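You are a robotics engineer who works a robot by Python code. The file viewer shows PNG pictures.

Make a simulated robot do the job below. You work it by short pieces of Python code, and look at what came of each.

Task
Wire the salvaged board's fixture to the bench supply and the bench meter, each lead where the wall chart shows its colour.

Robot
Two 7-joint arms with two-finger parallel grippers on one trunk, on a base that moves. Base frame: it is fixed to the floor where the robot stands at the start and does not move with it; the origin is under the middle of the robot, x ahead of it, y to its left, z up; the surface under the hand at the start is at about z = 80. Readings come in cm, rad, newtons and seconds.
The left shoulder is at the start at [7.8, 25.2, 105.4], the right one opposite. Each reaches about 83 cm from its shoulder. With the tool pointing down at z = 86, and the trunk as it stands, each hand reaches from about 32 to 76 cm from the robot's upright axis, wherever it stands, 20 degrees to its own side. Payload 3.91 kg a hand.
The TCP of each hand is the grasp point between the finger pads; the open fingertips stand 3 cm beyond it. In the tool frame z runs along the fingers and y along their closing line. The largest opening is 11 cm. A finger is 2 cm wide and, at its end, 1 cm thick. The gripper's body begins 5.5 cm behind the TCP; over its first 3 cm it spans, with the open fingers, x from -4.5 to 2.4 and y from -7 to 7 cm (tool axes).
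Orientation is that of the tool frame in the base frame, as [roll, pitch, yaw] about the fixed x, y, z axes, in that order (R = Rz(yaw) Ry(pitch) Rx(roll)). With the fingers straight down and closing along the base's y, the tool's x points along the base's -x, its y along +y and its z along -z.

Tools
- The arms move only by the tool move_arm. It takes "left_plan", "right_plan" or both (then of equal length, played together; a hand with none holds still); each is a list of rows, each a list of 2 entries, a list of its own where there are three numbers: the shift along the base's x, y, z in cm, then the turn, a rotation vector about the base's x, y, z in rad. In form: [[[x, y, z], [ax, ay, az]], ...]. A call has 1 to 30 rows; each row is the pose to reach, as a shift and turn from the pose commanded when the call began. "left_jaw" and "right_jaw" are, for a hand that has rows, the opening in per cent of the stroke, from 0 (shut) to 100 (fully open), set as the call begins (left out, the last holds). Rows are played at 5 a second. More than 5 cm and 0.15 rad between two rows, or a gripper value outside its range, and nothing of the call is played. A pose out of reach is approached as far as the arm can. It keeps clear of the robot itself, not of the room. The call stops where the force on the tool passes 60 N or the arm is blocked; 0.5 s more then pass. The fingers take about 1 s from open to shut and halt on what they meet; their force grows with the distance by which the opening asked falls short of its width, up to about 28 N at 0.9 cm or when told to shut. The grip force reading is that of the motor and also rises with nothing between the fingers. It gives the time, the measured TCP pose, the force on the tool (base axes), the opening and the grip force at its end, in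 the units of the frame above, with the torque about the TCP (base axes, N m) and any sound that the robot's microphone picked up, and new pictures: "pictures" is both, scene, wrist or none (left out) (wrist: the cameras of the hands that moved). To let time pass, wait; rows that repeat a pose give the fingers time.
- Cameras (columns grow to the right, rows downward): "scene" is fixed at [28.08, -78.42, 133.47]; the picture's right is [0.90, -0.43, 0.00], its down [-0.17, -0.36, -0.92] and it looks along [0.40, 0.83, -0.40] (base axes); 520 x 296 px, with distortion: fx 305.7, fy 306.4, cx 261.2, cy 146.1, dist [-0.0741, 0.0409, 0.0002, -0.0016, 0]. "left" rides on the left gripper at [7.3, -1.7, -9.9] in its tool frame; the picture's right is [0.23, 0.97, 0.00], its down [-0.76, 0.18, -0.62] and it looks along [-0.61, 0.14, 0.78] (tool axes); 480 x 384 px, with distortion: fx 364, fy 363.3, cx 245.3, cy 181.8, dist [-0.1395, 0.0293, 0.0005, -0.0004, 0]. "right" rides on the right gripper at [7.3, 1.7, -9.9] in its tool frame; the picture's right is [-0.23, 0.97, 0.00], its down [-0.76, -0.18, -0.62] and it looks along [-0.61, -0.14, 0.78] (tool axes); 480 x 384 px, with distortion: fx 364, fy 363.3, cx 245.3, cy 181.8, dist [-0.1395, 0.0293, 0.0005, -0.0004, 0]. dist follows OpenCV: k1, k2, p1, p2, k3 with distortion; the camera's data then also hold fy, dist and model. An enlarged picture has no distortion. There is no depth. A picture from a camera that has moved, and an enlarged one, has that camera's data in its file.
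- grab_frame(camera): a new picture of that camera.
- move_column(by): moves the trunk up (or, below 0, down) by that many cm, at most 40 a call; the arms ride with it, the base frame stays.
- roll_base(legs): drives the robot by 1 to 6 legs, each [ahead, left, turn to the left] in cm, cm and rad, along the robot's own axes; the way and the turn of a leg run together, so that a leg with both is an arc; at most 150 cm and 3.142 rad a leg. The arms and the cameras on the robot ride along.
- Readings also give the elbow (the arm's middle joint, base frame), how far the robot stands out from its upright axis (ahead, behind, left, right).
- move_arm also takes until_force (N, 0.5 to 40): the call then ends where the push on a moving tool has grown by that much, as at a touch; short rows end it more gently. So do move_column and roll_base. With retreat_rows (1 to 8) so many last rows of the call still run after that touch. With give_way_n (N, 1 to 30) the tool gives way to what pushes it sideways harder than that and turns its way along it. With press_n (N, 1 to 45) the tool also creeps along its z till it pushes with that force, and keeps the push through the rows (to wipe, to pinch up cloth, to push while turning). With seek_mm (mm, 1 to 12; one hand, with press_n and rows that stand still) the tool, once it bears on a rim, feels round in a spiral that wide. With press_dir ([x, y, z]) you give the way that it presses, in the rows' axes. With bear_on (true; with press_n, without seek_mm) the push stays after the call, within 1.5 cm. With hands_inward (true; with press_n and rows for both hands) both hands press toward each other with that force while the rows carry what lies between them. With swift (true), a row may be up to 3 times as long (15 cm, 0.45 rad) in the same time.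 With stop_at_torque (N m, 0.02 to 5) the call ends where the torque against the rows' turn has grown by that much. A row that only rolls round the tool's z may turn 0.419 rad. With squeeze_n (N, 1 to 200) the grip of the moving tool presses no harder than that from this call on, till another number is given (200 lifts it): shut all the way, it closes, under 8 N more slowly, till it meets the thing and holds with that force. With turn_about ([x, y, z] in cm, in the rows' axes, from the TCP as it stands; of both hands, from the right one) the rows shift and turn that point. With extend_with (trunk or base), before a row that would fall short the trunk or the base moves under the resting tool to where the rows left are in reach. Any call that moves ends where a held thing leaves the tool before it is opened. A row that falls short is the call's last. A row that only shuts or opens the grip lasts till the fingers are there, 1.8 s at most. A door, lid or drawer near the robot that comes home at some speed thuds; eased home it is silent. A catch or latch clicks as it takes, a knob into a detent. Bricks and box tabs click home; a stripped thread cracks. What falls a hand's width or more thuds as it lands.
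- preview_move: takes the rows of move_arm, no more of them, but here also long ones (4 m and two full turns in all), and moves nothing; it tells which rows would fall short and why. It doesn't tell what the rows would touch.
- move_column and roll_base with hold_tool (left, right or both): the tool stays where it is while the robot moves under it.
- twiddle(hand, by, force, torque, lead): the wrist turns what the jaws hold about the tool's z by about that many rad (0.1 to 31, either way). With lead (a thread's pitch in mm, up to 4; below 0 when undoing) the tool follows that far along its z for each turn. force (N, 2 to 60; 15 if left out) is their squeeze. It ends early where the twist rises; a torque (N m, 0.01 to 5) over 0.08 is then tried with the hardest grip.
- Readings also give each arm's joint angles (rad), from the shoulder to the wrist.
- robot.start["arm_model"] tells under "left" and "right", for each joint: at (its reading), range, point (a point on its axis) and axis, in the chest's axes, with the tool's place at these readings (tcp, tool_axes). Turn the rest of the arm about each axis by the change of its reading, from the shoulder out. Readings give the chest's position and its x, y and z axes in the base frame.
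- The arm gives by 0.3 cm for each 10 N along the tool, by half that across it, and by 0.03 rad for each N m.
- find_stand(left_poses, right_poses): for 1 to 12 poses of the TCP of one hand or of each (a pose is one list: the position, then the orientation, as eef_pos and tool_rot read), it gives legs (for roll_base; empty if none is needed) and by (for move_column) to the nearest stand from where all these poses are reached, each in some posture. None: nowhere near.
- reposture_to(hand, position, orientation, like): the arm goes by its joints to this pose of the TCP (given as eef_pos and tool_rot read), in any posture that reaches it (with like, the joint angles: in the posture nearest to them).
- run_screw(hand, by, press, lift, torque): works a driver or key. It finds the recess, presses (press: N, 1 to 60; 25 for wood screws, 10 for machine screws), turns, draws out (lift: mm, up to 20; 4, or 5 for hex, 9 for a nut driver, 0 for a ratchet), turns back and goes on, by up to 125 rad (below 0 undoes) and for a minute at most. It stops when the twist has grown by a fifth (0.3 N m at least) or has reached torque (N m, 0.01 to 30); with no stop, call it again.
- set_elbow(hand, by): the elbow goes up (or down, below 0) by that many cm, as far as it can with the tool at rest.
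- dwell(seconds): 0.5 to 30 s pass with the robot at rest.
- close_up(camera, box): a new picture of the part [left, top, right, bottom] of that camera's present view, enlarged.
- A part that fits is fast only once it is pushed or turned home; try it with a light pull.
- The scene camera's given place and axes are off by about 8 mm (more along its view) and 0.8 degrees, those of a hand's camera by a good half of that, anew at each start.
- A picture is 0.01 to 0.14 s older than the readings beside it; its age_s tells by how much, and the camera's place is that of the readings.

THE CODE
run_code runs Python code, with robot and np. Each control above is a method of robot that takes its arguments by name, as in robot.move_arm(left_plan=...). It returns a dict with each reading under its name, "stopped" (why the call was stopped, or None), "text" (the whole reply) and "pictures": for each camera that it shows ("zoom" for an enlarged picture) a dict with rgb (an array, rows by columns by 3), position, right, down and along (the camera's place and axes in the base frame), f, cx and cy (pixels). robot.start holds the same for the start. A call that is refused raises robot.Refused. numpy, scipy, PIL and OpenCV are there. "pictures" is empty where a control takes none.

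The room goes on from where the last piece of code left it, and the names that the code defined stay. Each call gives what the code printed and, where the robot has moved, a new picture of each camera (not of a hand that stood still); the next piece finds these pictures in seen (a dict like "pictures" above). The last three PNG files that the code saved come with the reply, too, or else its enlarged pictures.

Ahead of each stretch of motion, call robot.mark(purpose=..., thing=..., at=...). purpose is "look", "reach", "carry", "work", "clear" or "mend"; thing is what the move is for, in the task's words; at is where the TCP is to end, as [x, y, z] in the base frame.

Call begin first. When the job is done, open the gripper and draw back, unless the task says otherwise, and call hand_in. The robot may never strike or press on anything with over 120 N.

Request:
begin()

```text
The code runs in /workdir/runs/start0.
time_s: 0.0
left_eef_pos: [42.24, 26.57, 110.57]
left_tool_rot: [3.142, 0.0, -3.141]
left_force: [-0.7, 0.5, 0.1]
left_moment: [-0.03, 0.01, 0.02]
left_grip_width: 10.99
left_gripper_force: 0.0
left_joint angles: [2.576, 0.922, -1.335, 1.901, -1.096, 2.011, -2.021]
left_elbow: [27.82, 49.81, 115.53]
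right_eef_pos: [42.23, -8.99, 119.95]
right_tool_rot: [3.139, 0.001, 3.14]
right_force: [-0.5, -0.2, 0.1]
right_moment: [-0.01, -0.02, -0.02]
right_grip_width: 11.0
right_gripper_force: 0.1
right_joint angles: [2.756, 0.377, -1.34, 1.508, -0.972, 2.011, -1.801]
right_elbow: [33.5, -34.9, 124.4]
trunk travel left (down, up): [-31.6, 19.9]
robot x, y, heading: [-0.06, -0.08, 0.0]
stands out: [47.1, 31.3, 57.2, 42.0]
chest position: [6.32, -0.01, 106.38]
chest axes: [[0.8409, 0.0, -0.5412], [0.0, 1.0, 0.0], [0.5412, 0.0, 0.8409]]
at 0 s; pictures: scene, right, left
```

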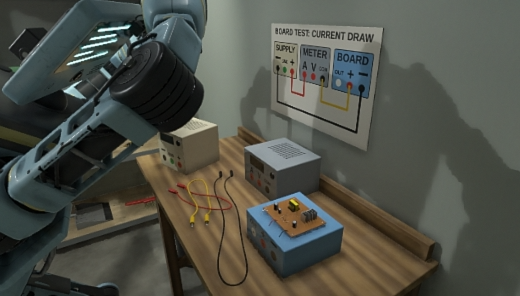

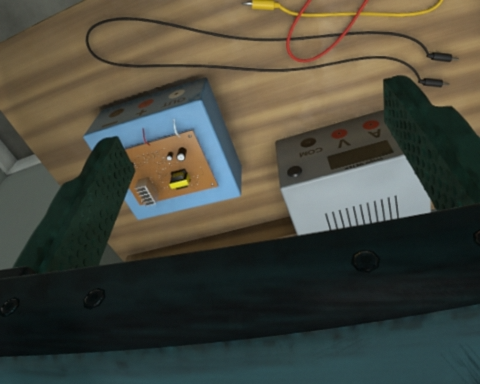

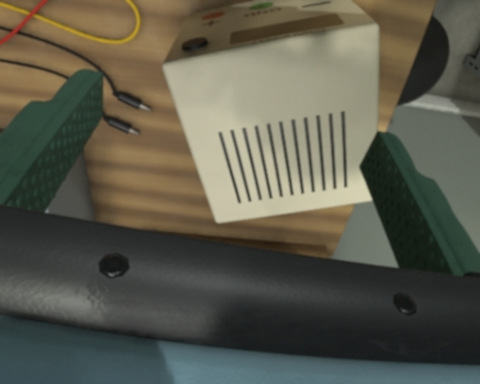

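```python
from PIL import Image
import cv2, json
print(robot.start.keys())
for k,v in robot.start['pictures'].items():
    print(k,{a:b for a,b in v.items() if a!='rgb'})
print(robot.start['arm_model'])
def save(p,name): Image.fromarray(np.asarray(p['rgb']).astype('uint8')).save(name)
def zoom(cam,box,name=None):
    r=robot.close_up(camera=cam,box=box); p=r['pictures']['zoom']
    if name: save(p,name)
    return p
z1=zoom('scene',[262,15,392,155],'a.png')
z2=zoom('scene',[150,110,290,240],'b.png')
z3=zoom('scene',[225,130,355,285],'c.png')
print({a:b for a,b in z1.items() if a!='rgb'},z1['rgb'].shape)
```

```text
dict_keys(['stopped', 'text', 'time_s', 'left_eef_pos', 'left_tool_rot', 'left_force', 'left_moment', 'left_grip_width', 'left_gripper_force', 'left_joint angles', 'left_elbow', 'right_eef_pos', 'right_tool_rot', 'right_force', 'right_moment', 'right_grip_width', 'right_gripper_force', 'right_joint angles', 'right_elbow', 'trunk travel left (down, up)', 'robot x, y, heading', 'stands out', 'chest position', 'chest axes', 'pictures', 'arm_model'])
scene {'position': array([ 28.08, -78.42, 133.47]), 'right': array([ 0.902 , -0.4318,  0.    ]), 'down': array([-0.1717, -0.3587, -0.9175]), 'along': array([ 0.3962,  0.8276, -0.3977]), 'f': 305.7, 'cx': 261.2, 'cy': 146.1, 'fy': 306.4, 'dist': array([-0.0741,  0.0409,  0.0002, -0.0016,  0.    ]), 'model': 'radial', 'age_s': 0.048}
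right {'position': array([ 34.96,  -7.33, 129.73]), 'right': array([0.2293, 0.9734, 0.0011]), 'down': array([ 0.7613, -0.1801,  0.6228]), 'along': array([ 0.6065, -0.1421, -0.7823]), 'f': 364.0, 'cx': 245.3, 'cy': 181.8, 'fy': 363.3, 'dist': array([-0.1395,  0.0293,  0.0005, -0.0004,  0.    ]), 'model': 'radial', 'age_s': 0.056}
left {'position': array([ 34.77,  24.91, 120.6 ]), 'right': array([-2.284e-01,  9.736e-01,  8.000e-04]), 'down': array([0.7618, 0.1782, 0.6228]), 'along': array([ 0.6062,  0.1428, -0.7825]), 'f': 364.0, 'cx': 245.3, 'cy': 181.8, 'fy': 363.3, 'dist': array([-0.1395,  0.0293,  0.0005, -0.0004,  0.    ]), 'model': 'radial', 'age_s': 0.048}
{'left': {'at': [2.57541, 0.92101, -1.33535, 1.90066, -1.09589, 2.00992, -2.02039], 'range': [[-1.15192, 2.96706], [-0.40143, 2.56563], [-2.56563, 2.56563], [0.03491, 2.51327], [-2.86234, 2.86234], [-2.00713, 2.00713], [-3.00197, 3.00197]], 'point': [[2.0, 18.2, 0.0], [2.0, 25.2, 0.0], [5.24, 33.15, 5.1], [13.46, 49.93, 19.33], [15.59, 43.61, 27.15], [17.72, 26.6, 39.08], [20.69, 26.6, 34.45]], 'axis': [[0.0, -1.0, 0.0], [-0.8439, 0.0, 0.5365], [-0.3246, -0.7962, -0.5106], [0.9202, -0.1411, -0.365], [-0.1016, 0.8145, -0.5711], [0.7569, 0.4359, 0.487], [-0.5411, 0.0001, 0.8409]], 'slides': [False, False, False, False, False, False, False], 'tcp': [28.0, 26.59, 23.1], 'tool_axes': [[-0.8409, -0.0015, -0.5411], [-0.0012, 1.0, -0.0009], [0.5411, -0.0001, -0.8409]]}, 'right': {'at': [2.75605, 0.37786, -1.34041, 1.50814, -0.9725, 2.00992, -1.80188], 'range': [[-1.15192, 2.96706], [-0.40143, 2.56563], [-2.56563, 2.56563], [0.03491, 2.51327], [-2.86234, 2.86234], [-2.00713, 2.00713], [-3.00197, 3.00197]], 'point': [[2.0, -18.2, 0.0], [2.0, -25.2, 0.0], [5.49, -28.88, 8.6], [13.4, -34.76, 29.92], [13.93, -27.39, 37.06], [12.79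, -9.0, 46.91], [15.77, -9.0, 42.29]], 'axis': [[0.0, -1.0, 0.0], [0.9266, 0.0, -0.3761], [0.3496, -0.3689, 0.8612], [-0.9338, -0.2123, 0.2881], [-0.0545, 0.88, 0.4718], [-0.8181, 0.2315, -0.5263], [0.5413, 0.0011, -0.8408]], 'slides': [False, False, False, False, False, False, False], 'tcp': [23.08, -8.98, 30.93], 'tool_axes': [[-0.8408, 0.0026, -0.5413], [0.0016, 1.0, 0.0024], [0.5413, 0.0011, -0.8408]]}}
{'position': array([ 28.08, -78.42, 133.47]), 'right': array([ 0.902 , -0.4318,  0.    ]), 'down': array([-0.1717, -0.3587, -0.9175]), 'along': array([ 0.3962,  0.8276, -0.3977]), 'f': 631.3, 'cx': 120.5, 'cy': 276.7, 'age_s': 0.048} (295, 520, 3)
at 0 s; pictures: a.png, b.png, c.png
```

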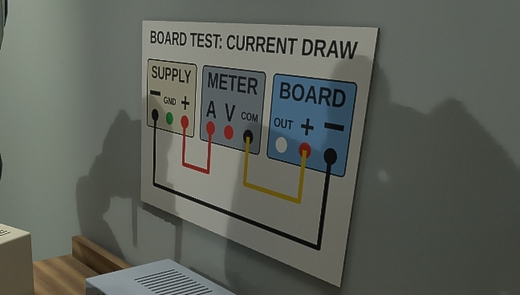

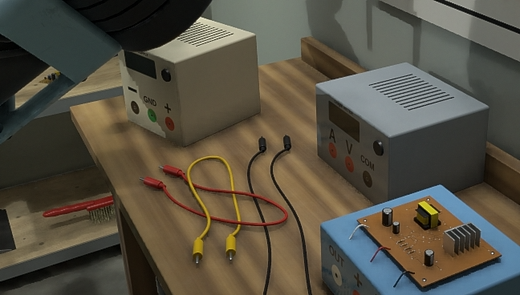

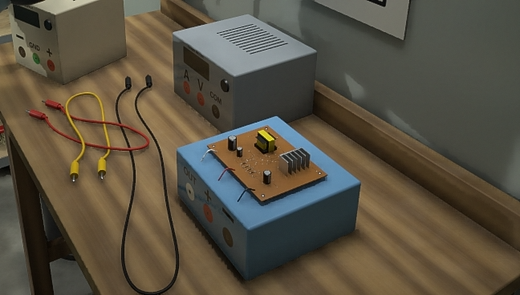

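```python
def save(p,name,s=2):
    im=Image.fromarray(np.asarray(p['rgb']).astype('uint8'))
    im=im.resize((im.width*s,im.height*s),Image.BICUBIC); im.save(name)
zs1=zoom('scene',[160,165,250,230],'a.png')
zs2=zoom('scene',[145,125,225,180],'b.png')
zs3=zoom('scene',[232,145,312,205],'c.png')
for z in (zs1,zs2,zs3): print({a:b for a,b in z.items() if a in('f','cx','cy')},z['rgb'].shape)
```

```text
{'f': 1372.3, 'cx': 514.6, 'cy': -84.8} (295, 520, 3)
{'f': 1630.3, 'cx': 669.0, 'cy': 113.2} (295, 520, 3)
{'f': 1500.8, 'cx': 206.3, 'cy': 5.4} (295, 520, 3)
at 0 s; pictures: a.png, b.png, c.png
```

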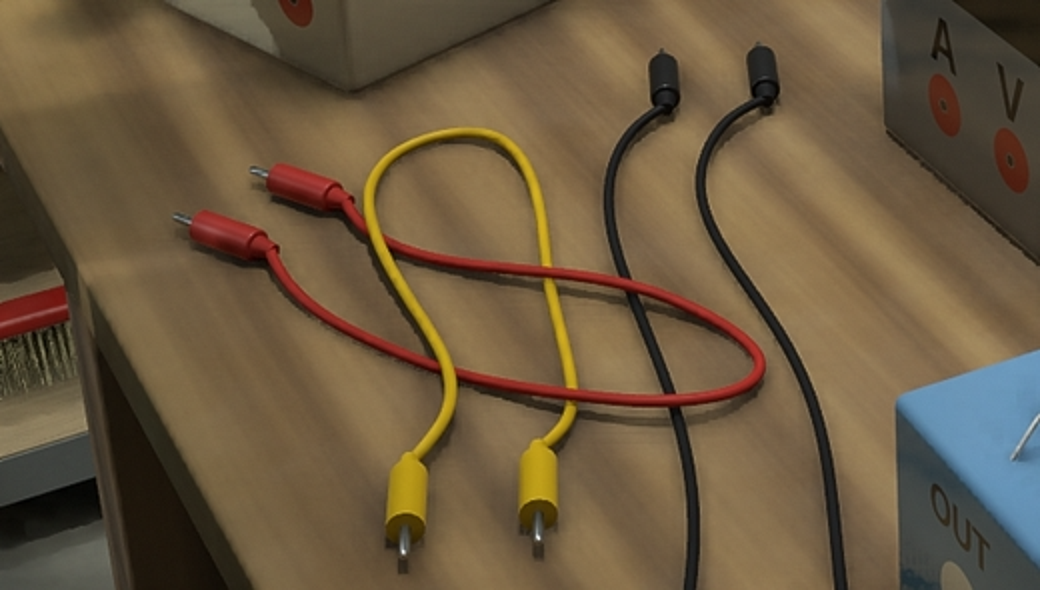

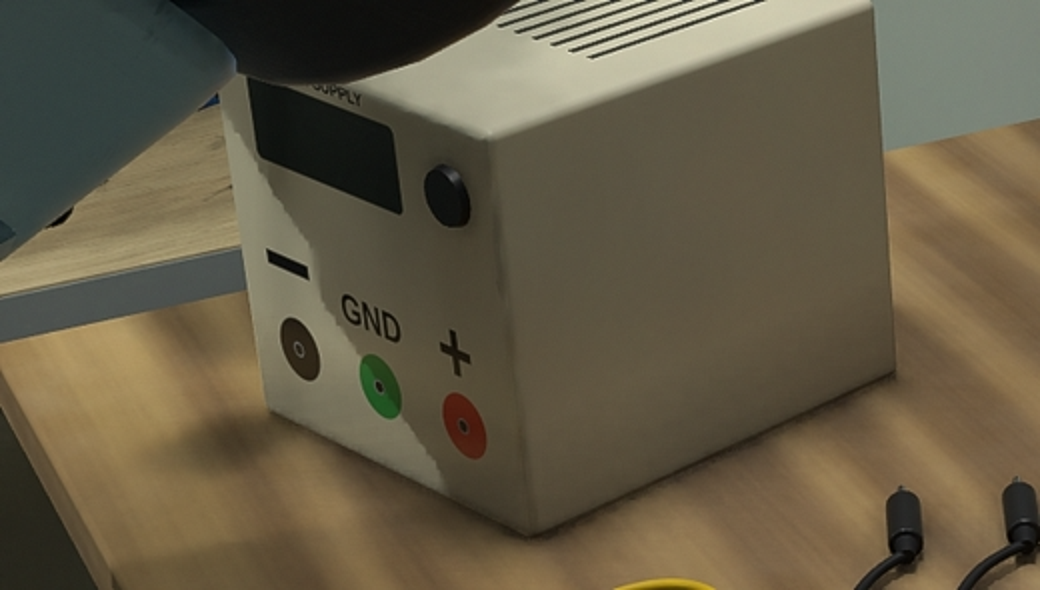

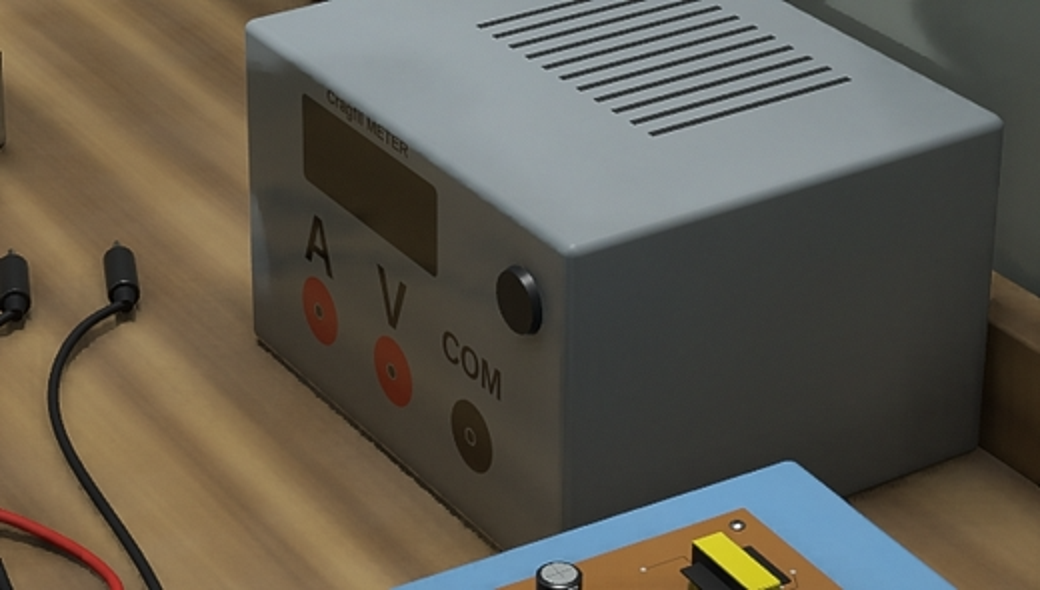

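```python
zs4=zoom('scene',[205,205,305,292],'a.png')
zr1=zoom('right',[265,80,405,190],'b.png')
zr2=zoom('right',[80,60,220,170],'c.png')
for z in (zs4,zr1,zr2): print({a:b for a,b in z.items() if a in('f','cx','cy')},z['rgb'].shape)
```

```text
{'f': 1013.4, 'cx': 280.4, 'cy': -195.6} (295, 520, 3)
{'f': 1192.6, 'cx': -64.7, 'cy': 352.0} (384, 480, 3)
{'f': 1182.7, 'cx': 562.2, 'cy': 418.9} (384, 480, 3)
at 0 s; pictures: a.png, b.png, c.png
```

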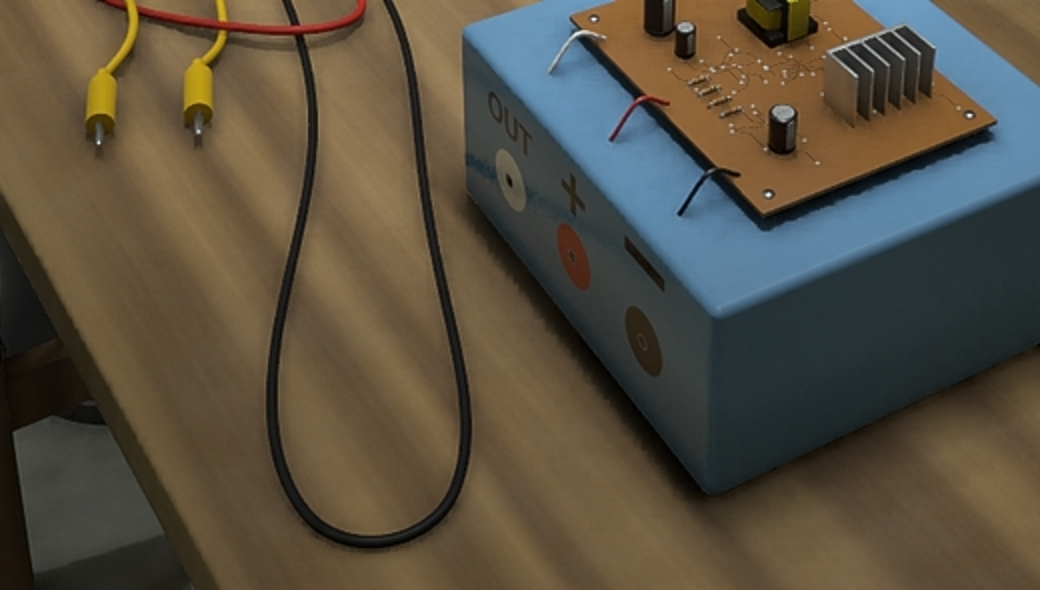

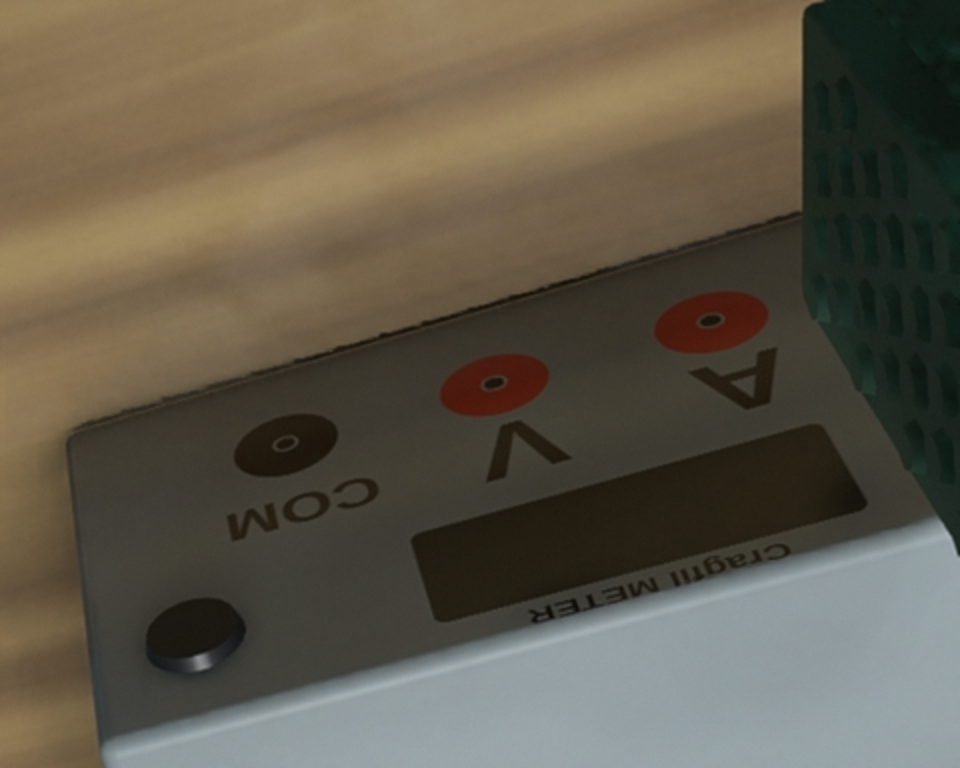

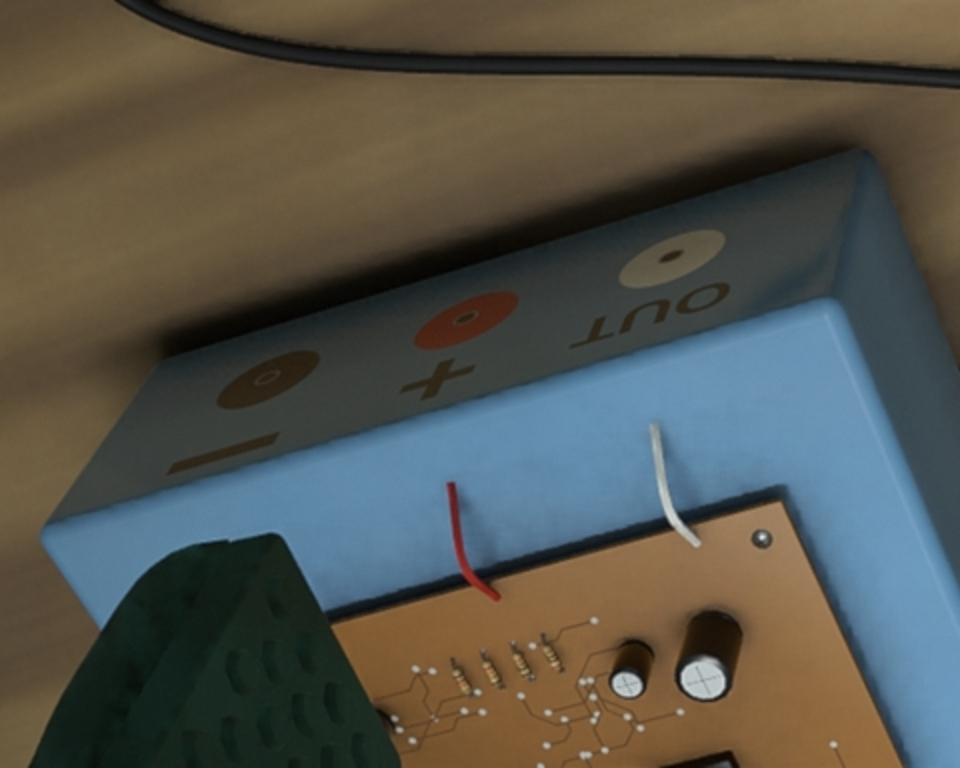

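```python
zr3=zoom('right',[360,10,480,106],'a.png')
zl1=zoom('left',[160,0,340,110],'b.png')
zl2=zoom('left',[70,60,190,156],'c.png')
for z in (zr3,zl1,zl2): print({a:b for a,b in z.items() if a in('f','cx','cy')},z['rgb'].shape)
```

```text
{'f': 1235.9, 'cx': -397.6, 'cy': 645.5} (384, 480, 3)
{'f': 927.2, 'cx': 226.9, 'cy': 527.3} (384, 480, 3)
{'f': 1357.0, 'cx': 686.9, 'cy': 479.7} (384, 480, 3)
at 0 s; pictures: a.png, b.png, c.png
```

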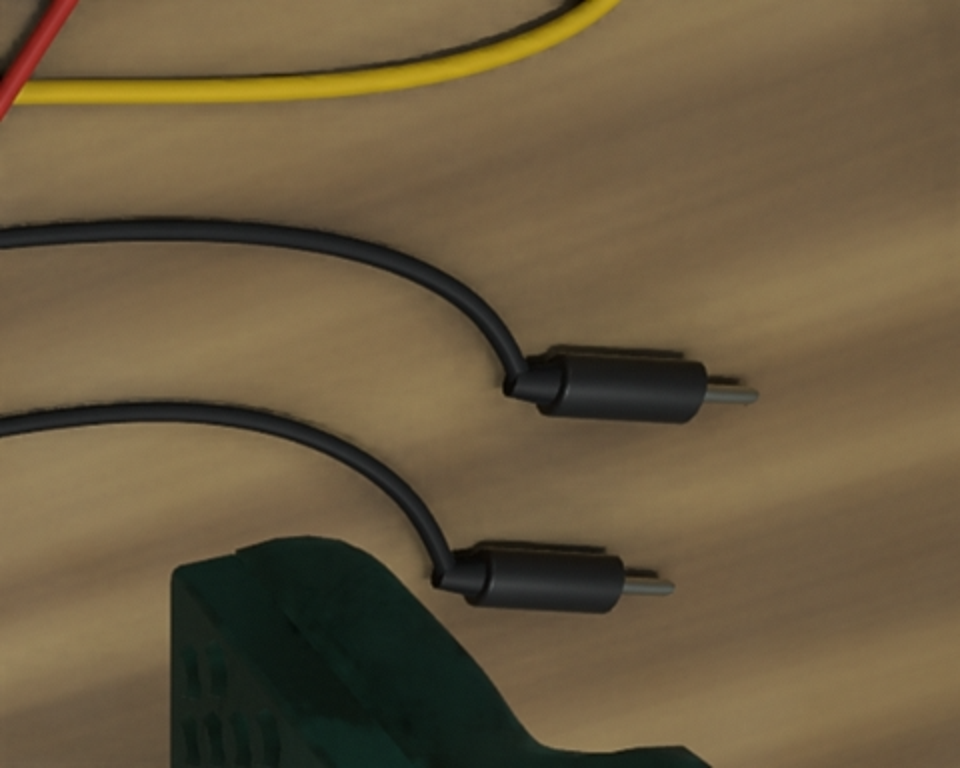

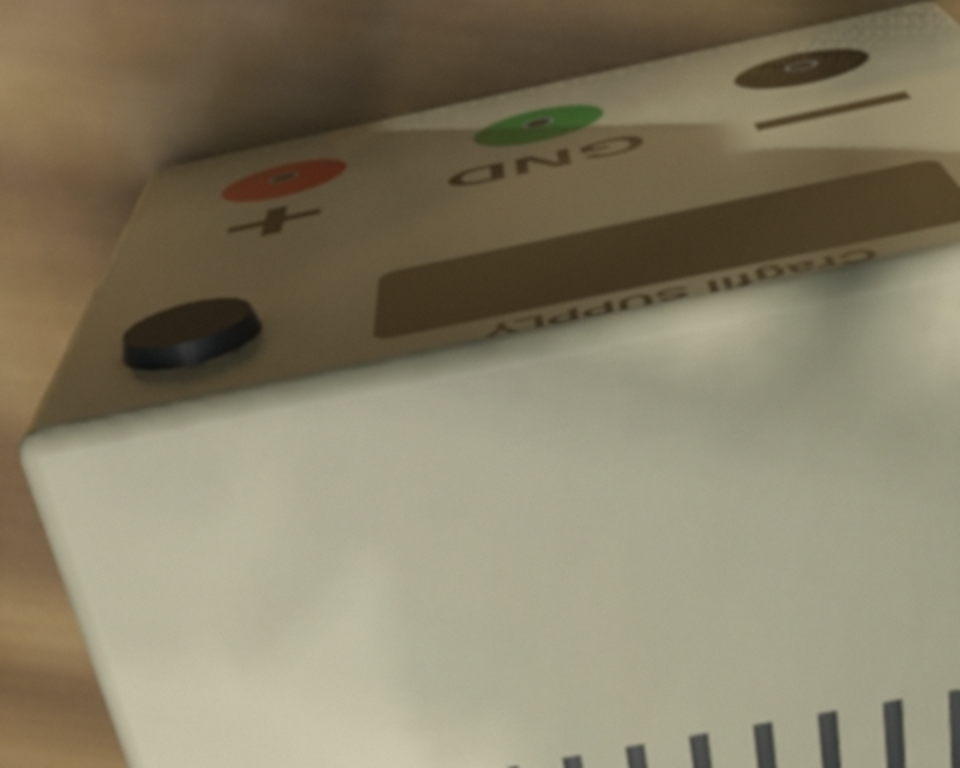

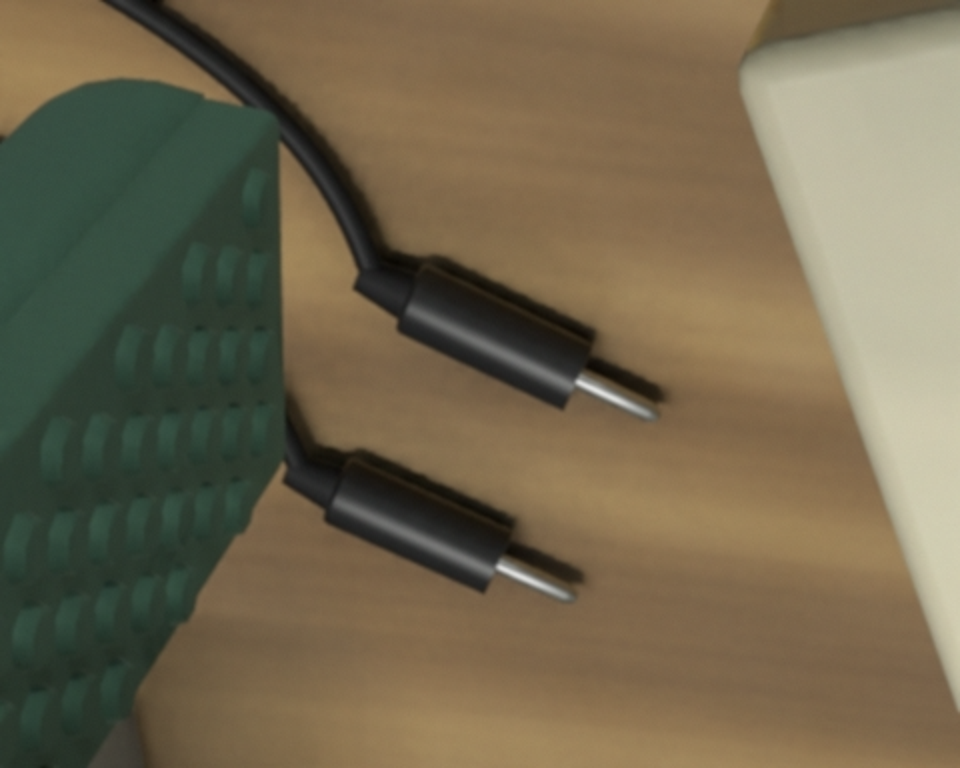

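```python
from scipy.spatial.transform import Rotation as Rot
np.set_printoptions(precision=3,suppress=True,linewidth=150)
def ray(p,u,v,s=2):
    u=(u+.5)/s-.5; v=(v+.5)/s-.5
    fy=p.get('fy',p['f'])
    if p.get('dist') is not None:
        K=np.array([[p['f'],0,p['cx']],[0,fy,p['cy']],[0,0,1.]])
        x,y=cv2.undistortPoints(np.array([[[u,v]]],float),K,np.array(p['dist']))[0,0]
    else: x,y=(u-p['cx'])/p['f'],(v-p['cy'])/fy
    d=x*np.array(p['right'])+y*np.array(p['down'])+np.array(p['along'])
    return np.array(p['position'],float),d/np.linalg.norm(d)
def onz(p,u,v,z,s=2):
    o,d=ray(p,u,v,s); return o+d*(z-o[2])/d[2]
def tri(*rs):
    A=np.zeros((3,3));b=np.zeros(3)
    for o,d in rs:
        M=np.eye(3)-np.outer(d,d);A+=M;b+=M@o
    x=np.linalg.solve(A,b)
    return x,[round(float(np.linalg.norm(np.cross(x-o,d))),2) for o,d in rs]
obs0={
'S+':[(zs2,464,427),(zl1,284,178)],
'SG':[(zs2,380,387),(zl1,538,124)],
'S-':[(zs2,299,349),(zl1,800,66)],
'MA':[(zs3,319,311),(zr1,710,321)],
'MV':[(zs3,392,371),(zr1,494,383)],
'MC':[(zs3,470,436),(zr1,285,443)],
'BO':[(zs4,509,180),(zr2,671,257)],
'B+':[(zs4,572,257),(zr2,465,318)],
'B-':[(zs4,642,341),(zr2,267,378)],
'k1tip':[(zs1,661,50),(zr3,759,396),(zl2,660,416)],
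'k2tip':[(zs1,758,43),(zr3,675,587),(zl2,576,598)],
'k1end':[(zs1,667,106),(zr3,514,384),(zl2,362,276)],
'k2end':[(zs1,767,100),(zr3,441,577),(zl2,290,470)],
'Stop':[(zs2,490,137),(zl1,26,447),(zl2,745,66)],
'Mtop':[(zs3,571,253),(zr1,107,750)],
'Btop1':[(zs4,717,313),(zr2,45,535)],
'Btop2':[(zs4,466,31),(zr2,833,303)],
'Bscrew':[(zs4,594,19),(zr2,762,539)],
}
for k,v in obs0.items(): print(k,*tri(*[ray(*a) for a in v]))
print('red1',onz(zs1,174,216,80.75),onz(zs1,272,249,80.75))
print('red2',onz(zs1,251,171,80.75),onz(zs1,350,200,80.75))
print('y1',onz(zs1,403,558,80.75),onz(zs1,411,457,80.75))
print('y2',onz(zs1,538,542,80.75),onz(zs1,539,444,80.75))
print('Sbase',onz(zs2,270,411,80),onz(zs2,530,536,80),onz(zs2,896,373,80))
print('Mbase',onz(zs3,256,338,80),onz(zs3,980,446,80))
print('Bbase',onz(zs4,467,193,80),onz(zs4,708,494,80))
print('edge',onz(zs4,0,195,80),onz(zs4,215,588,80),onz(zs2,0,370,80),onz(zs2,112,570,80))
zr4=zoom('right',[230,0,350,80],'a.png')
zs5=zoom('scene',[163,178,203,203],'b.png')
zs6=zoom('scene',[180,203,220,228],'c.png')
```

```text
S+ [44.047 23.835 83.089] [0.02, 0.02]
SG [42.061 28.244 83.069] [0.02, 0.02]
S- [40.036 32.631 83.065] [0.03, 0.03]
MA [64.542  4.777 83.049] [0.26, 0.26]
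MV [65.063  0.013 83.043] [0.24, 0.24]
MC [65.561 -4.771 83.052] [0.24, 0.24]
BO [ 53.405 -21.506  82.959] [0.3, 0.3]
B+ [ 53.737 -26.308  82.91 ] [0.3, 0.3]
B- [ 54.083 -31.089  82.902] [0.29, 0.29]
k1tip [57.733 18.464 80.457] [0.24, 0.48, 0.27]
k2tip [61.518 17.321 80.472] [0.24, 0.49, 0.28]
k1end [56.361 13.735 80.508] [0.2, 0.48, 0.3]
k2end [60.143 12.596 80.479] [0.24, 0.51, 0.31]
Stop [45.563 21.175 94.445] [0.06, 0.05, 0.02]
Mtop [66.302 -9.734 91.87 ] [0.23, 0.23]
Btop1 [ 54.61  -35.029  87.178] [0.26, 0.26]
Btop2 [ 53.381 -17.493  87.188] [0.26, 0.26]
Bscrew [ 57.56  -20.225  88.223] [0.26, 0.26]
red1 [37.182 12.902 80.75 ] [39.952  9.092 80.75 ]
red2 [40.349 14.946 80.75 ] [43.229 11.249 80.75 ]
y1 [ 39.99  -10.034  80.75 ] [41.429 -5.193 80.75 ]
y2 [ 43.854 -11.047  80.75 ] [45.277 -6.278 80.75 ]
Sbase [38.895 34.449 80.   ] [45.319 20.942 80.   ] [60.504 27.607 80.   ]
Mbase [63.576  8.75  80.   ] [82.67 -8.47 80.  ]
Bbase [ 52.7   -18.289  80.   ] [ 53.974 -35.562  80.   ]
edge [ 35.887 -10.374  80.   ] [ 38.203 -32.109  80.   ] [30.325 42.338 80.   ] [32.282 24.603 80.   ]
at 0 s; pictures: a.png, b.png, c.png
```

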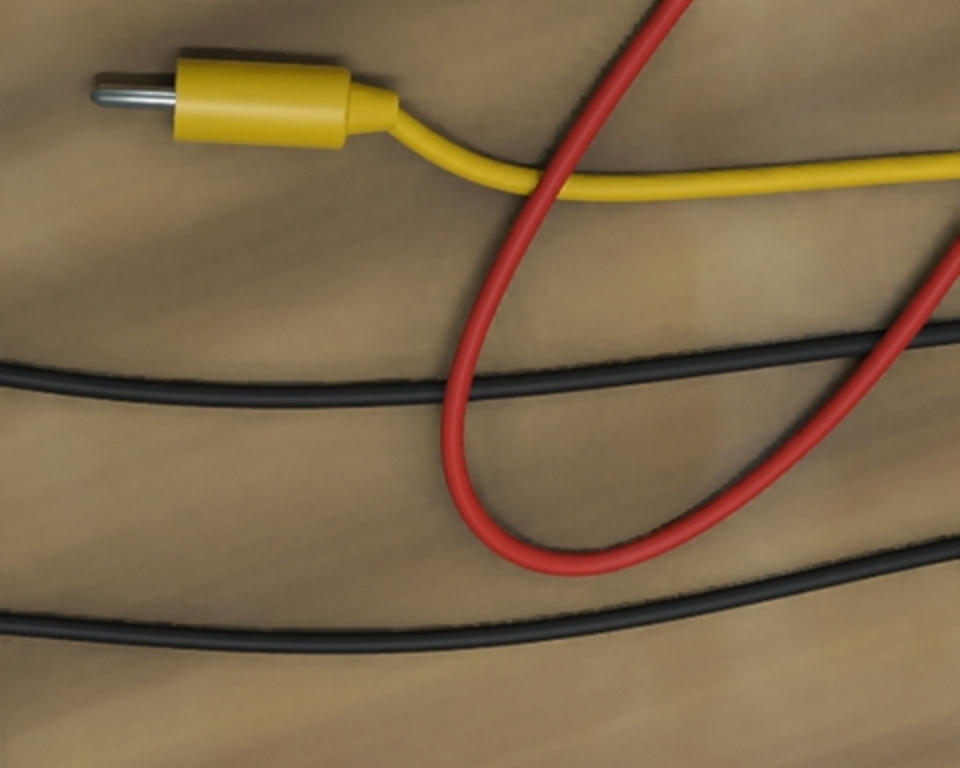

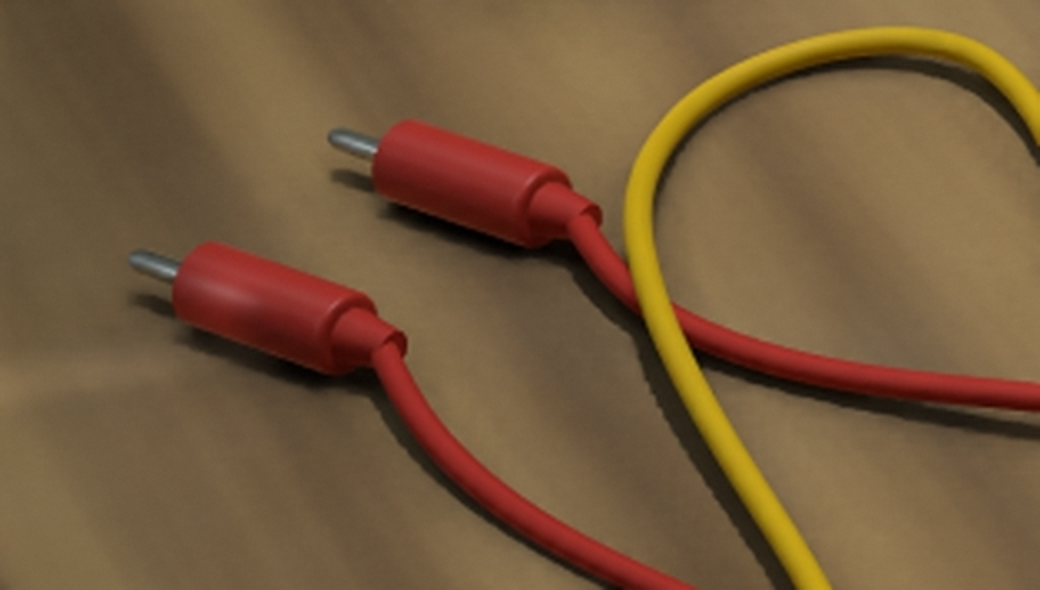

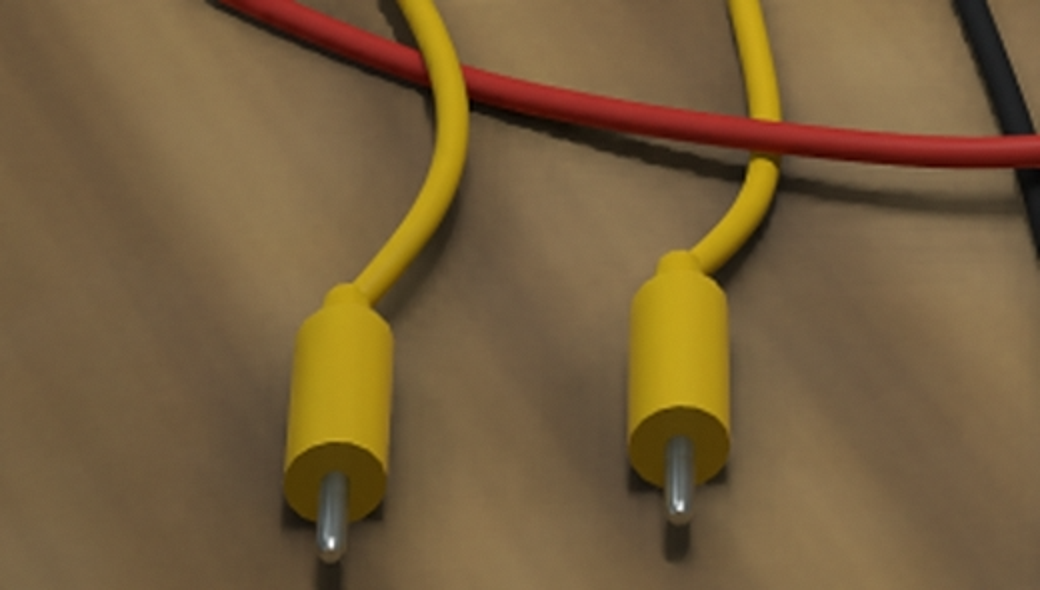

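```python
zf1=zoom('right',[0,120,200,280],'a.png')
zf2=zoom('right',[300,65,480,225],'b.png')
zf3=zoom('scene',[0,0,260,148],'c.png')
for z in (zf1,zf2): print({a:b for a,b in z.items() if a in('f','cx','cy')},z['rgb'].shape)
def poly(p,pts,z=80.1):
    P=np.array([onz(p,u,v,z) for u,v in pts]); return P,np.linalg.norm(np.diff(P,axis=0),axis=1).sum()
red,L=poly(zs1,[(272,249),(285,285),(320,315),(380,345),(445,370),(510,388),(575,396),(670,401),(730,394),(758,370),(748,340),(700,310),(630,285),(548,272),(470,265),(410,253),(375,233),(350,203)]);print(red[:,:2].round(1).tolist(),L)
yel,L=poly(zs1,[(415,457),(440,425),(450,380),(430,330),(395,275),(372,225),(372,185),(400,150),(460,132),(510,145),(535,190),(548,270),(560,340),(572,395),(565,425),(545,444)]);print(yel[:,:2].round(1).tolist(),L)
b1,L1=poly(zs1,[(667,106),(630,135),(610,180),(615,250),(645,330),(675,410),(690,490),(691,585)])
b2,L2=poly(zs4,[(311,140),(295,260),(272,400),(285,480),(320,528),(370,541),(430,520),(462,470),(463,380),(440,280),(420,150)])
b3,L3=poly(zs1,[(840,585),(825,450),(790,350),(740,275),(705,200),(708,150),(735,117),(767,100)])
blk=np.vstack([b1,b2,b3]);print(blk[:,:2].round(1).tolist(),np.linalg.norm(np.diff(blk,axis=0),axis=1).sum())
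```

```text
{'f': 796.5, 'cx': 579.1, 'cy': 148.6} (384, 480, 3)
{'f': 809.9, 'cx': -103.5, 'cy': 281.5} (384, 480, 3)
[[40.1, 10.2], [40.0, 7.6], [40.7, 5.1], [42.2, 2.4], [43.8, -0.0], [45.5, -2.0], [47.3, -3.3], [50.1, -5.0], [52.0, -5.4], [53.3, -4.6], [53.6, -2.7], [52.8, -0.3], [51.0, 2.3], [48.7, 4.4], [46.3, 6.0], [44.5, 7.7], [43.7, 9.6], [43.4, 12.1]] 43.40789797448547
[[41.7, -4.3], [42.9, -3.0], [43.8, -0.6], [44.0, 2.6], [43.7, 6.5], [43.7, 10.2], [44.4, 13.1], [46.0, 15.2], [48.4, 15.6], [49.9, 13.8], [49.8, 10.1], [48.7, 4.5], [47.8, 0.0], [47.2, -3.2], [46.5, -4.8], [45.7, -5.5]] 45.68339067999141
[[56.4, 14.1], [54.4, 12.5], [52.6, 9.6], [51.3, 4.7], [50.6, -0.6], [50.0, -5.5], [49.1, -9.8], [47.6, -14.2], [48.1, -12.6], [45.2, -19.1], [42.2, -25.5], [41.5, -29.1], [41.9, -31.4], [43.2, -32.6], [45.3, -32.7], [47.0, -31.2], [48.6, -27.5], [49.8, -22.5], [52.0, -15.1], [51.6, -16.1], [53.7, -9.7], [54.7, -3.9], [54.8, 1.2], [55.4, 6.6], [56.7, 10.1], [58.5, 12.1], [60.1, 12.8]] 107.57697236185751
at 0 s; pictures: a.png, b.png, c.png
```

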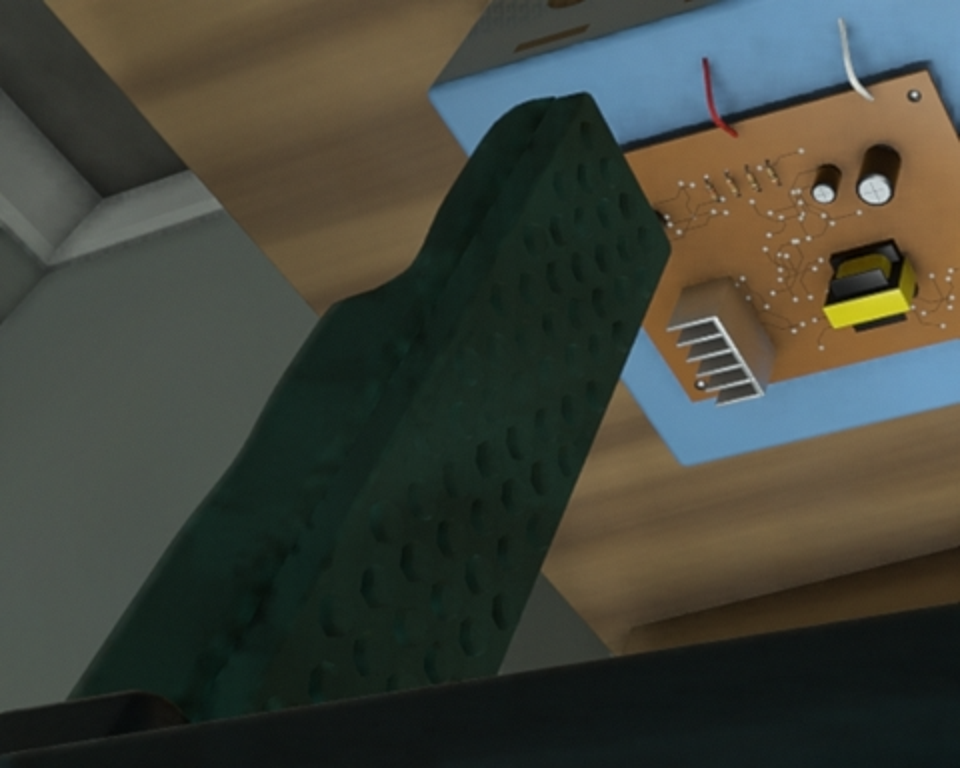

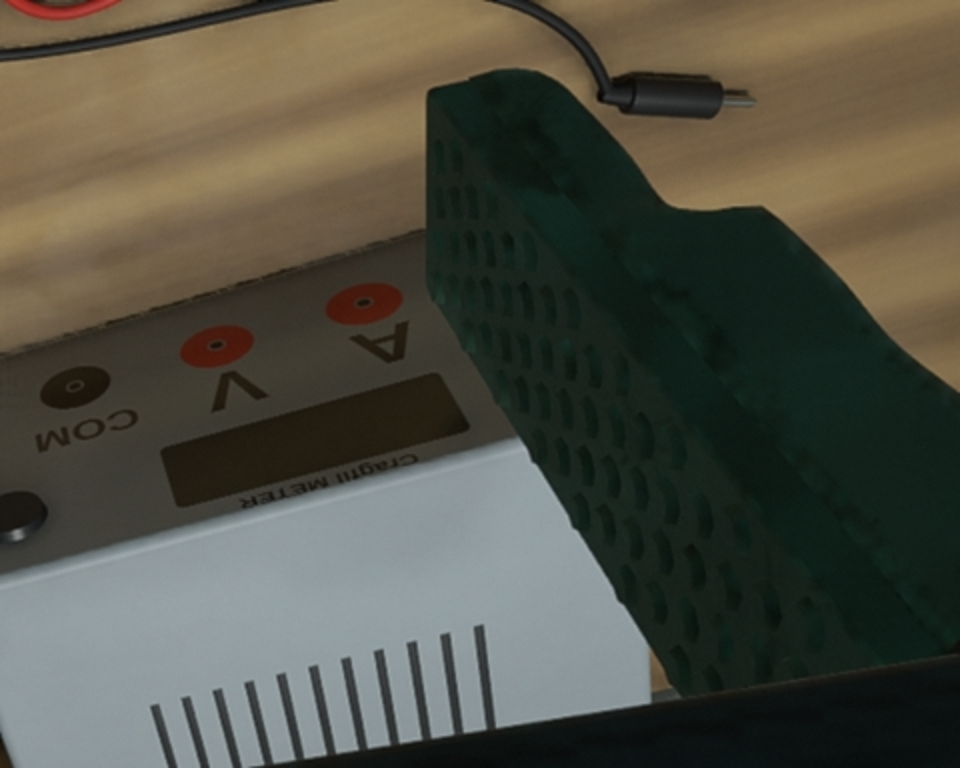

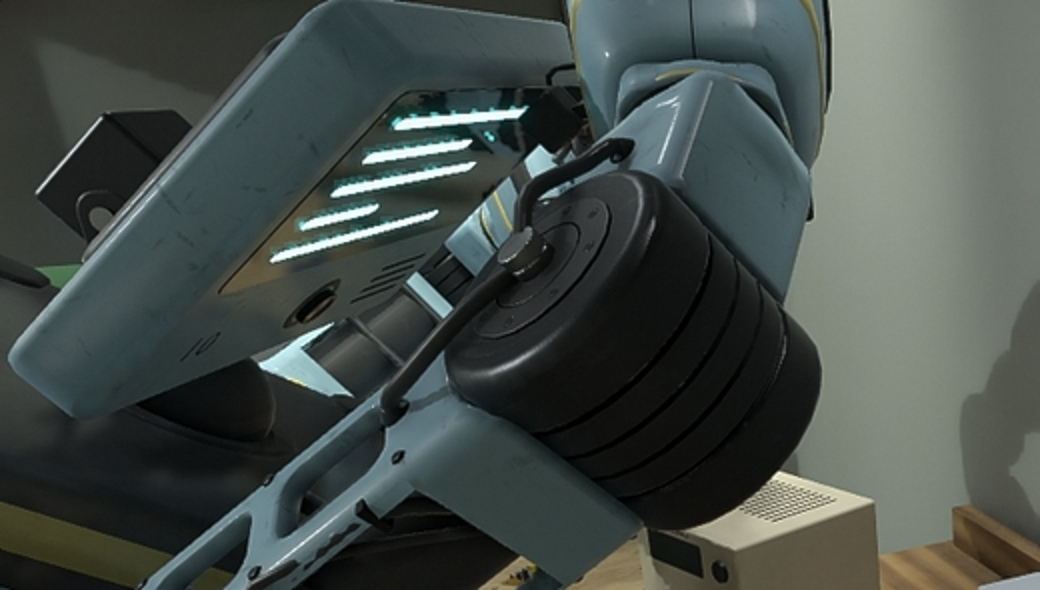

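```python
S0=robot.start
def pose(r,h): return np.array(r[h+'_eef_pos'],float),Rot.from_euler('xyz',r[h+'_tool_rot']).as_matrix()
p,R=pose(S0,'right')
def ray_tool(pic,u,v,p,R,s=2):
    o,d=ray(pic,u,v,s); return R.T@(o-p),R.T@d
def ony(od,y): o,d=od; return o+d*(y-o[1])/d[1]
for uv in [(588,93),(670,250),(497,675),(245,708),(420,360)]: print('L',ony(ray_tool(zf1,*uv,p,R),-5.5))
for uv in [(427,93),(428,285),(682,695),(850,665),(620,335)]: print('R',ony(ray_tool(zf2,*uv,p,R),5.5))
def Rt(yaw,tilt):
    t=np.radians(tilt)
    R0=np.array([[-np.cos(t),0,np.sin(t)],[0,1,0],[-np.sin(t),0,-np.cos(t)]])
    return Rot.from_euler('z',yaw,degrees=True).as_matrix()@R0
def hd(yaw): return np.array([np.cos(np.radians(yaw)),np.sin(np.radians(yaw)),0])
def fk(h,q,chest,full=False):
    m=S0['arm_model'][h]; Rc=np.eye(3);t=np.zeros(3);pts=[]
    for i in range(7):
        a=np.array(m['axis'][i]);a=a/np.linalg.norm(a);pt=np.array(m['point'][i])
        pts.append(Rc@pt+t)
        Ri=Rot.from_rotvec(a*(q[i]-m['at'][i])).as_matrix()
        t=Rc@(pt-Ri@pt)+t;Rc=Rc@Ri
    cp,CA=chest
    P=cp+CA@(Rc@np.array(m['tcp'])+t);RR=CA@Rc@np.array(m['tool_axes']).T
    if full: return P,RR,np.array([cp+CA@x for x in pts])
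    return P,RR
def chest(r): return np.array(r['chest position']),np.array(r['chest axes']).T
for h in('left','right'): print(*fk(h,S0[h+'_joint angles'],chest(S0),True),sep='\n')
T={'r1':([38.9,10.6,80.6],126),'r2':([42.1,12.7,80.6],127),'y1':([40.9,-7.1,80.6],-106),'y2':([44.7,-8.2,80.6],-106),
'k1':([56.9,15.6,80.6],74),'k2':([60.7,14.5,80.6],74),
'S+':([42.6,23.2,83.1],24.5),'S-':([38.6,32,83.1],24.5),'MA':([63,4.6,83.1],6),'MC':([64,-4.9,83.1],6),'B+':([52.1,-26.4,83],4),'B-':([52.5,-31.2,83],4)}
for h in('right','left'):
    p,R=pose(S0,h)
    for k,(c,yaw) in T.items():
        Rg=Rt(yaw,35);pg=np.array(c)-2.6*Rg[:,2]
        try:
            r=robot.preview_move(**{h+'_plan':[[list(pg-p),list(Rot.from_matrix(Rg@R.T).as_rotvec())]]})
            print(h,k,r['text'][:400])
        except robot.Refused as e: print(h,k,'refused',e)
```

```text
L [ 0.744 -5.5    3.394]
L [-1.171 -5.5    3.373]
L [-1.155 -5.5   -2.064]
L [ 0.816 -5.5   -3.82 ]
L [ 0.942 -5.5   -0.752]
R [0.996 5.5   2.973]
R [-0.768  5.5    2.891]
R [-0.792  5.5   -2.336]
R [ 0.879  5.5   -3.858]
R [ 1.053  5.5   -0.981]
[ 42.348  26.627 110.676]
[[-1.    -0.001  0.   ]
 [-0.001  1.     0.001]
 [-0.     0.    -1.   ]]
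[[  8.002  18.19  105.298]
 [  8.002  25.19  105.298]
 [ 13.478  33.146 107.833]
 [ 28.071  49.942 115.352]
 [ 34.093  43.628 120.784]
 [ 42.341  26.626 129.677]
 [ 42.336  26.629 124.177]]
[ 42.44   -8.974 119.901]
[[-1.     0.002 -0.   ]
 [ 0.002  1.     0.   ]
 [ 0.     0.    -1.   ]]
[[  8.002 -18.21  105.298]
 [  8.002 -25.21  105.298]
 [ 15.594 -28.882 110.642]
 [ 33.788 -34.743 124.292]
 [ 38.091 -27.369 130.009]
 [ 42.448  -8.974 138.907]
 [ 42.45   -8.98  133.409]]
right r1 right hand would fall short: row 1 (row 1: joint 7 at its end (1 is at the shoulder); short by 13.4 cm and 0.716 rad; another posture of the arm reaches the last pose; with extend_with the robot looks for a place from which the rows are in reach)
right r2 right hand would fall short: row 1 (row 1: joint 7 at its end (1 is at the shoulder); short by 14.8 cm and 0.803 rad; another posture of the arm reaches the last pose; with extend_with the robot looks for a place from which the rows are in reach)
right y1 every row is in reach
right y2 every row is in reach
right k1 right hand would fall short: row 1 (row 1: joint 7 at its end (1 is at the shoulder); short by 3.3 cm and 0.105 rad; another posture of the arm reaches the last pose; with extend_with the robot looks for a place from which the rows are in reach)
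right k2 right hand would fall short: row 1 (row 1: joint 7 at its end (1 is at the shoulder); short by 6.5 cm and 0.192 rad; another posture of the arm reaches the last pose; with extend_with the robot looks for a place from which the rows are in reach)
right S+ right hand would fall short: row 1 (row 1: the arm would meet the robot's body; short by 9.3 cm and 0.14 rad; the last pose is in reach with the trunk moved by 10.0 cm; with extend_with the robot looks for a place from which the rows are in reach)
right S- right hand would fall short: row 1 (row 1: the arm would meet the robot's body; short by 44.8 cm and 0.628 rad; no clear posture reaches the last pose from here; it does with the base 0.0 cm ahead and 10.0 to the left and the trunk moved by 15.0; with extend_with the robot looks for a place from which the rows are in reach)
right MA every row is in reach
right MC every row is in reach
right B+ every row is in reach
right B- every row is in reach
left r1 every row is in reach
left r2 every row is in reach
left y1 left hand would fall short: row 1 (row 1: joint 7 at its end (1 is at the shoulder); short by 10.5 cm and 0.471 rad; another posture of the arm reaches the last pose; with extend_with the robot looks for a place from which the rows are in reach)
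left y2 left hand would fall short: row 1 (row 1: joint 7 at its end (1 is at the shoulder); short by 12.4 cm and 0.541 rad; another posture of the arm reaches the last pose; with extend_with the robot looks for a place from which the rows are in reach)
left k1 every row is in reach
left k2 every row is in reach
left S+ left hand would fall short: row 1 (row 1: joint 4 at its end (1 is at the shoulder); short by 4.3 cm and 0.122 rad; the last pose is in reach with the trunk moved by 5.0 cm; with extend_with the robot looks for a place from which the rows are in reach)
left S- left hand would fall short: row 1 (row 1: joint 4 at its end (1 is at the shoulder); short by 9.8 cm and 0.279 rad; the last pose is in reach with the trunk moved by 10.0 cm; with extend_with the robot looks for a place from which the rows are in reach)
left MA every row is in reach
left MC every row is in reach
left B+ left hand would fall short: row 1 (row 1: the arm would meet the other arm; short by 31.9 cm and 0.332 rad; no clear posture reaches the last pose from here; it does with the base 0.0 cm ahead and -10.0 to the left; it does with the tool turned by [-0.436, -0.035, -0.297] rad about the base axes; with extend_with the robot looks for a place from which the rows are in reach)
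left B- left hand would fall short: row 1 (row 1: the arm would meet the other arm; short by 36.8 cm and 0.349 rad; no clear posture reaches the last pose from here; it does with the base 0.0 cm ahead and -20.0 to the left; with extend_with the robot looks for a place from which the rows are in reach)
at 0 s; pictures: scene
```

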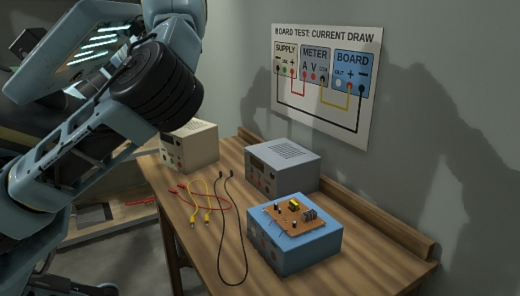

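```python
def tp(c,yaw,tilt,back=0,up=0):
    Rg=Rt(yaw,tilt);return np.array(c)-2.6*Rg[:,2]-back*hd(yaw)+[0,0,up],Rg
def pl(pr): return [float(x) for x in list(pr[0])+list(Rot.from_matrix(pr[1]).as_euler('xyz'))]
Lp=[tp(*T['r1'],30),tp(*T['r2'],35),tp(*T['k1'],35),tp(T['k2'][0],85,3),tp(*T['S+'],35,4),tp(*T['S-'],35,4),tp(*T['MA'],30),tp(*T['B-'],3),tp(*T['B-'],3,5,5)]
Rp=[tp(*T['y1'],30),tp(*T['y2'],30),tp(*T['MC'],30),tp(*T['B+'],30,4)]
print(robot.find_stand(left_poses=[pl(x) for x in Lp],right_poses=[pl(x) for x in Rp])['text'])
print(robot.find_stand(left_poses=[pl(x) for x in Lp[:7]],right_poses=[pl(x) for x in Rp])['text'])
print(robot.find_stand(left_poses=[pl(x) for x in Lp])['text'])
print(robot.find_stand(right_poses=[pl(x) for x in Rp+[Lp[3]]+Lp[7:]])['text'])
```

```text
legs: None
by: None
legs: [[0.0, -15.0, 0.0], [0.0, 0.0, 0.262]]
by: -20.0
legs: [[7.5, -30.0, 0.0]]
by: 10.0
legs: [[7.5, 15.0, 0.0]]
by: 0.0
at 0 s; pictures: scene
```

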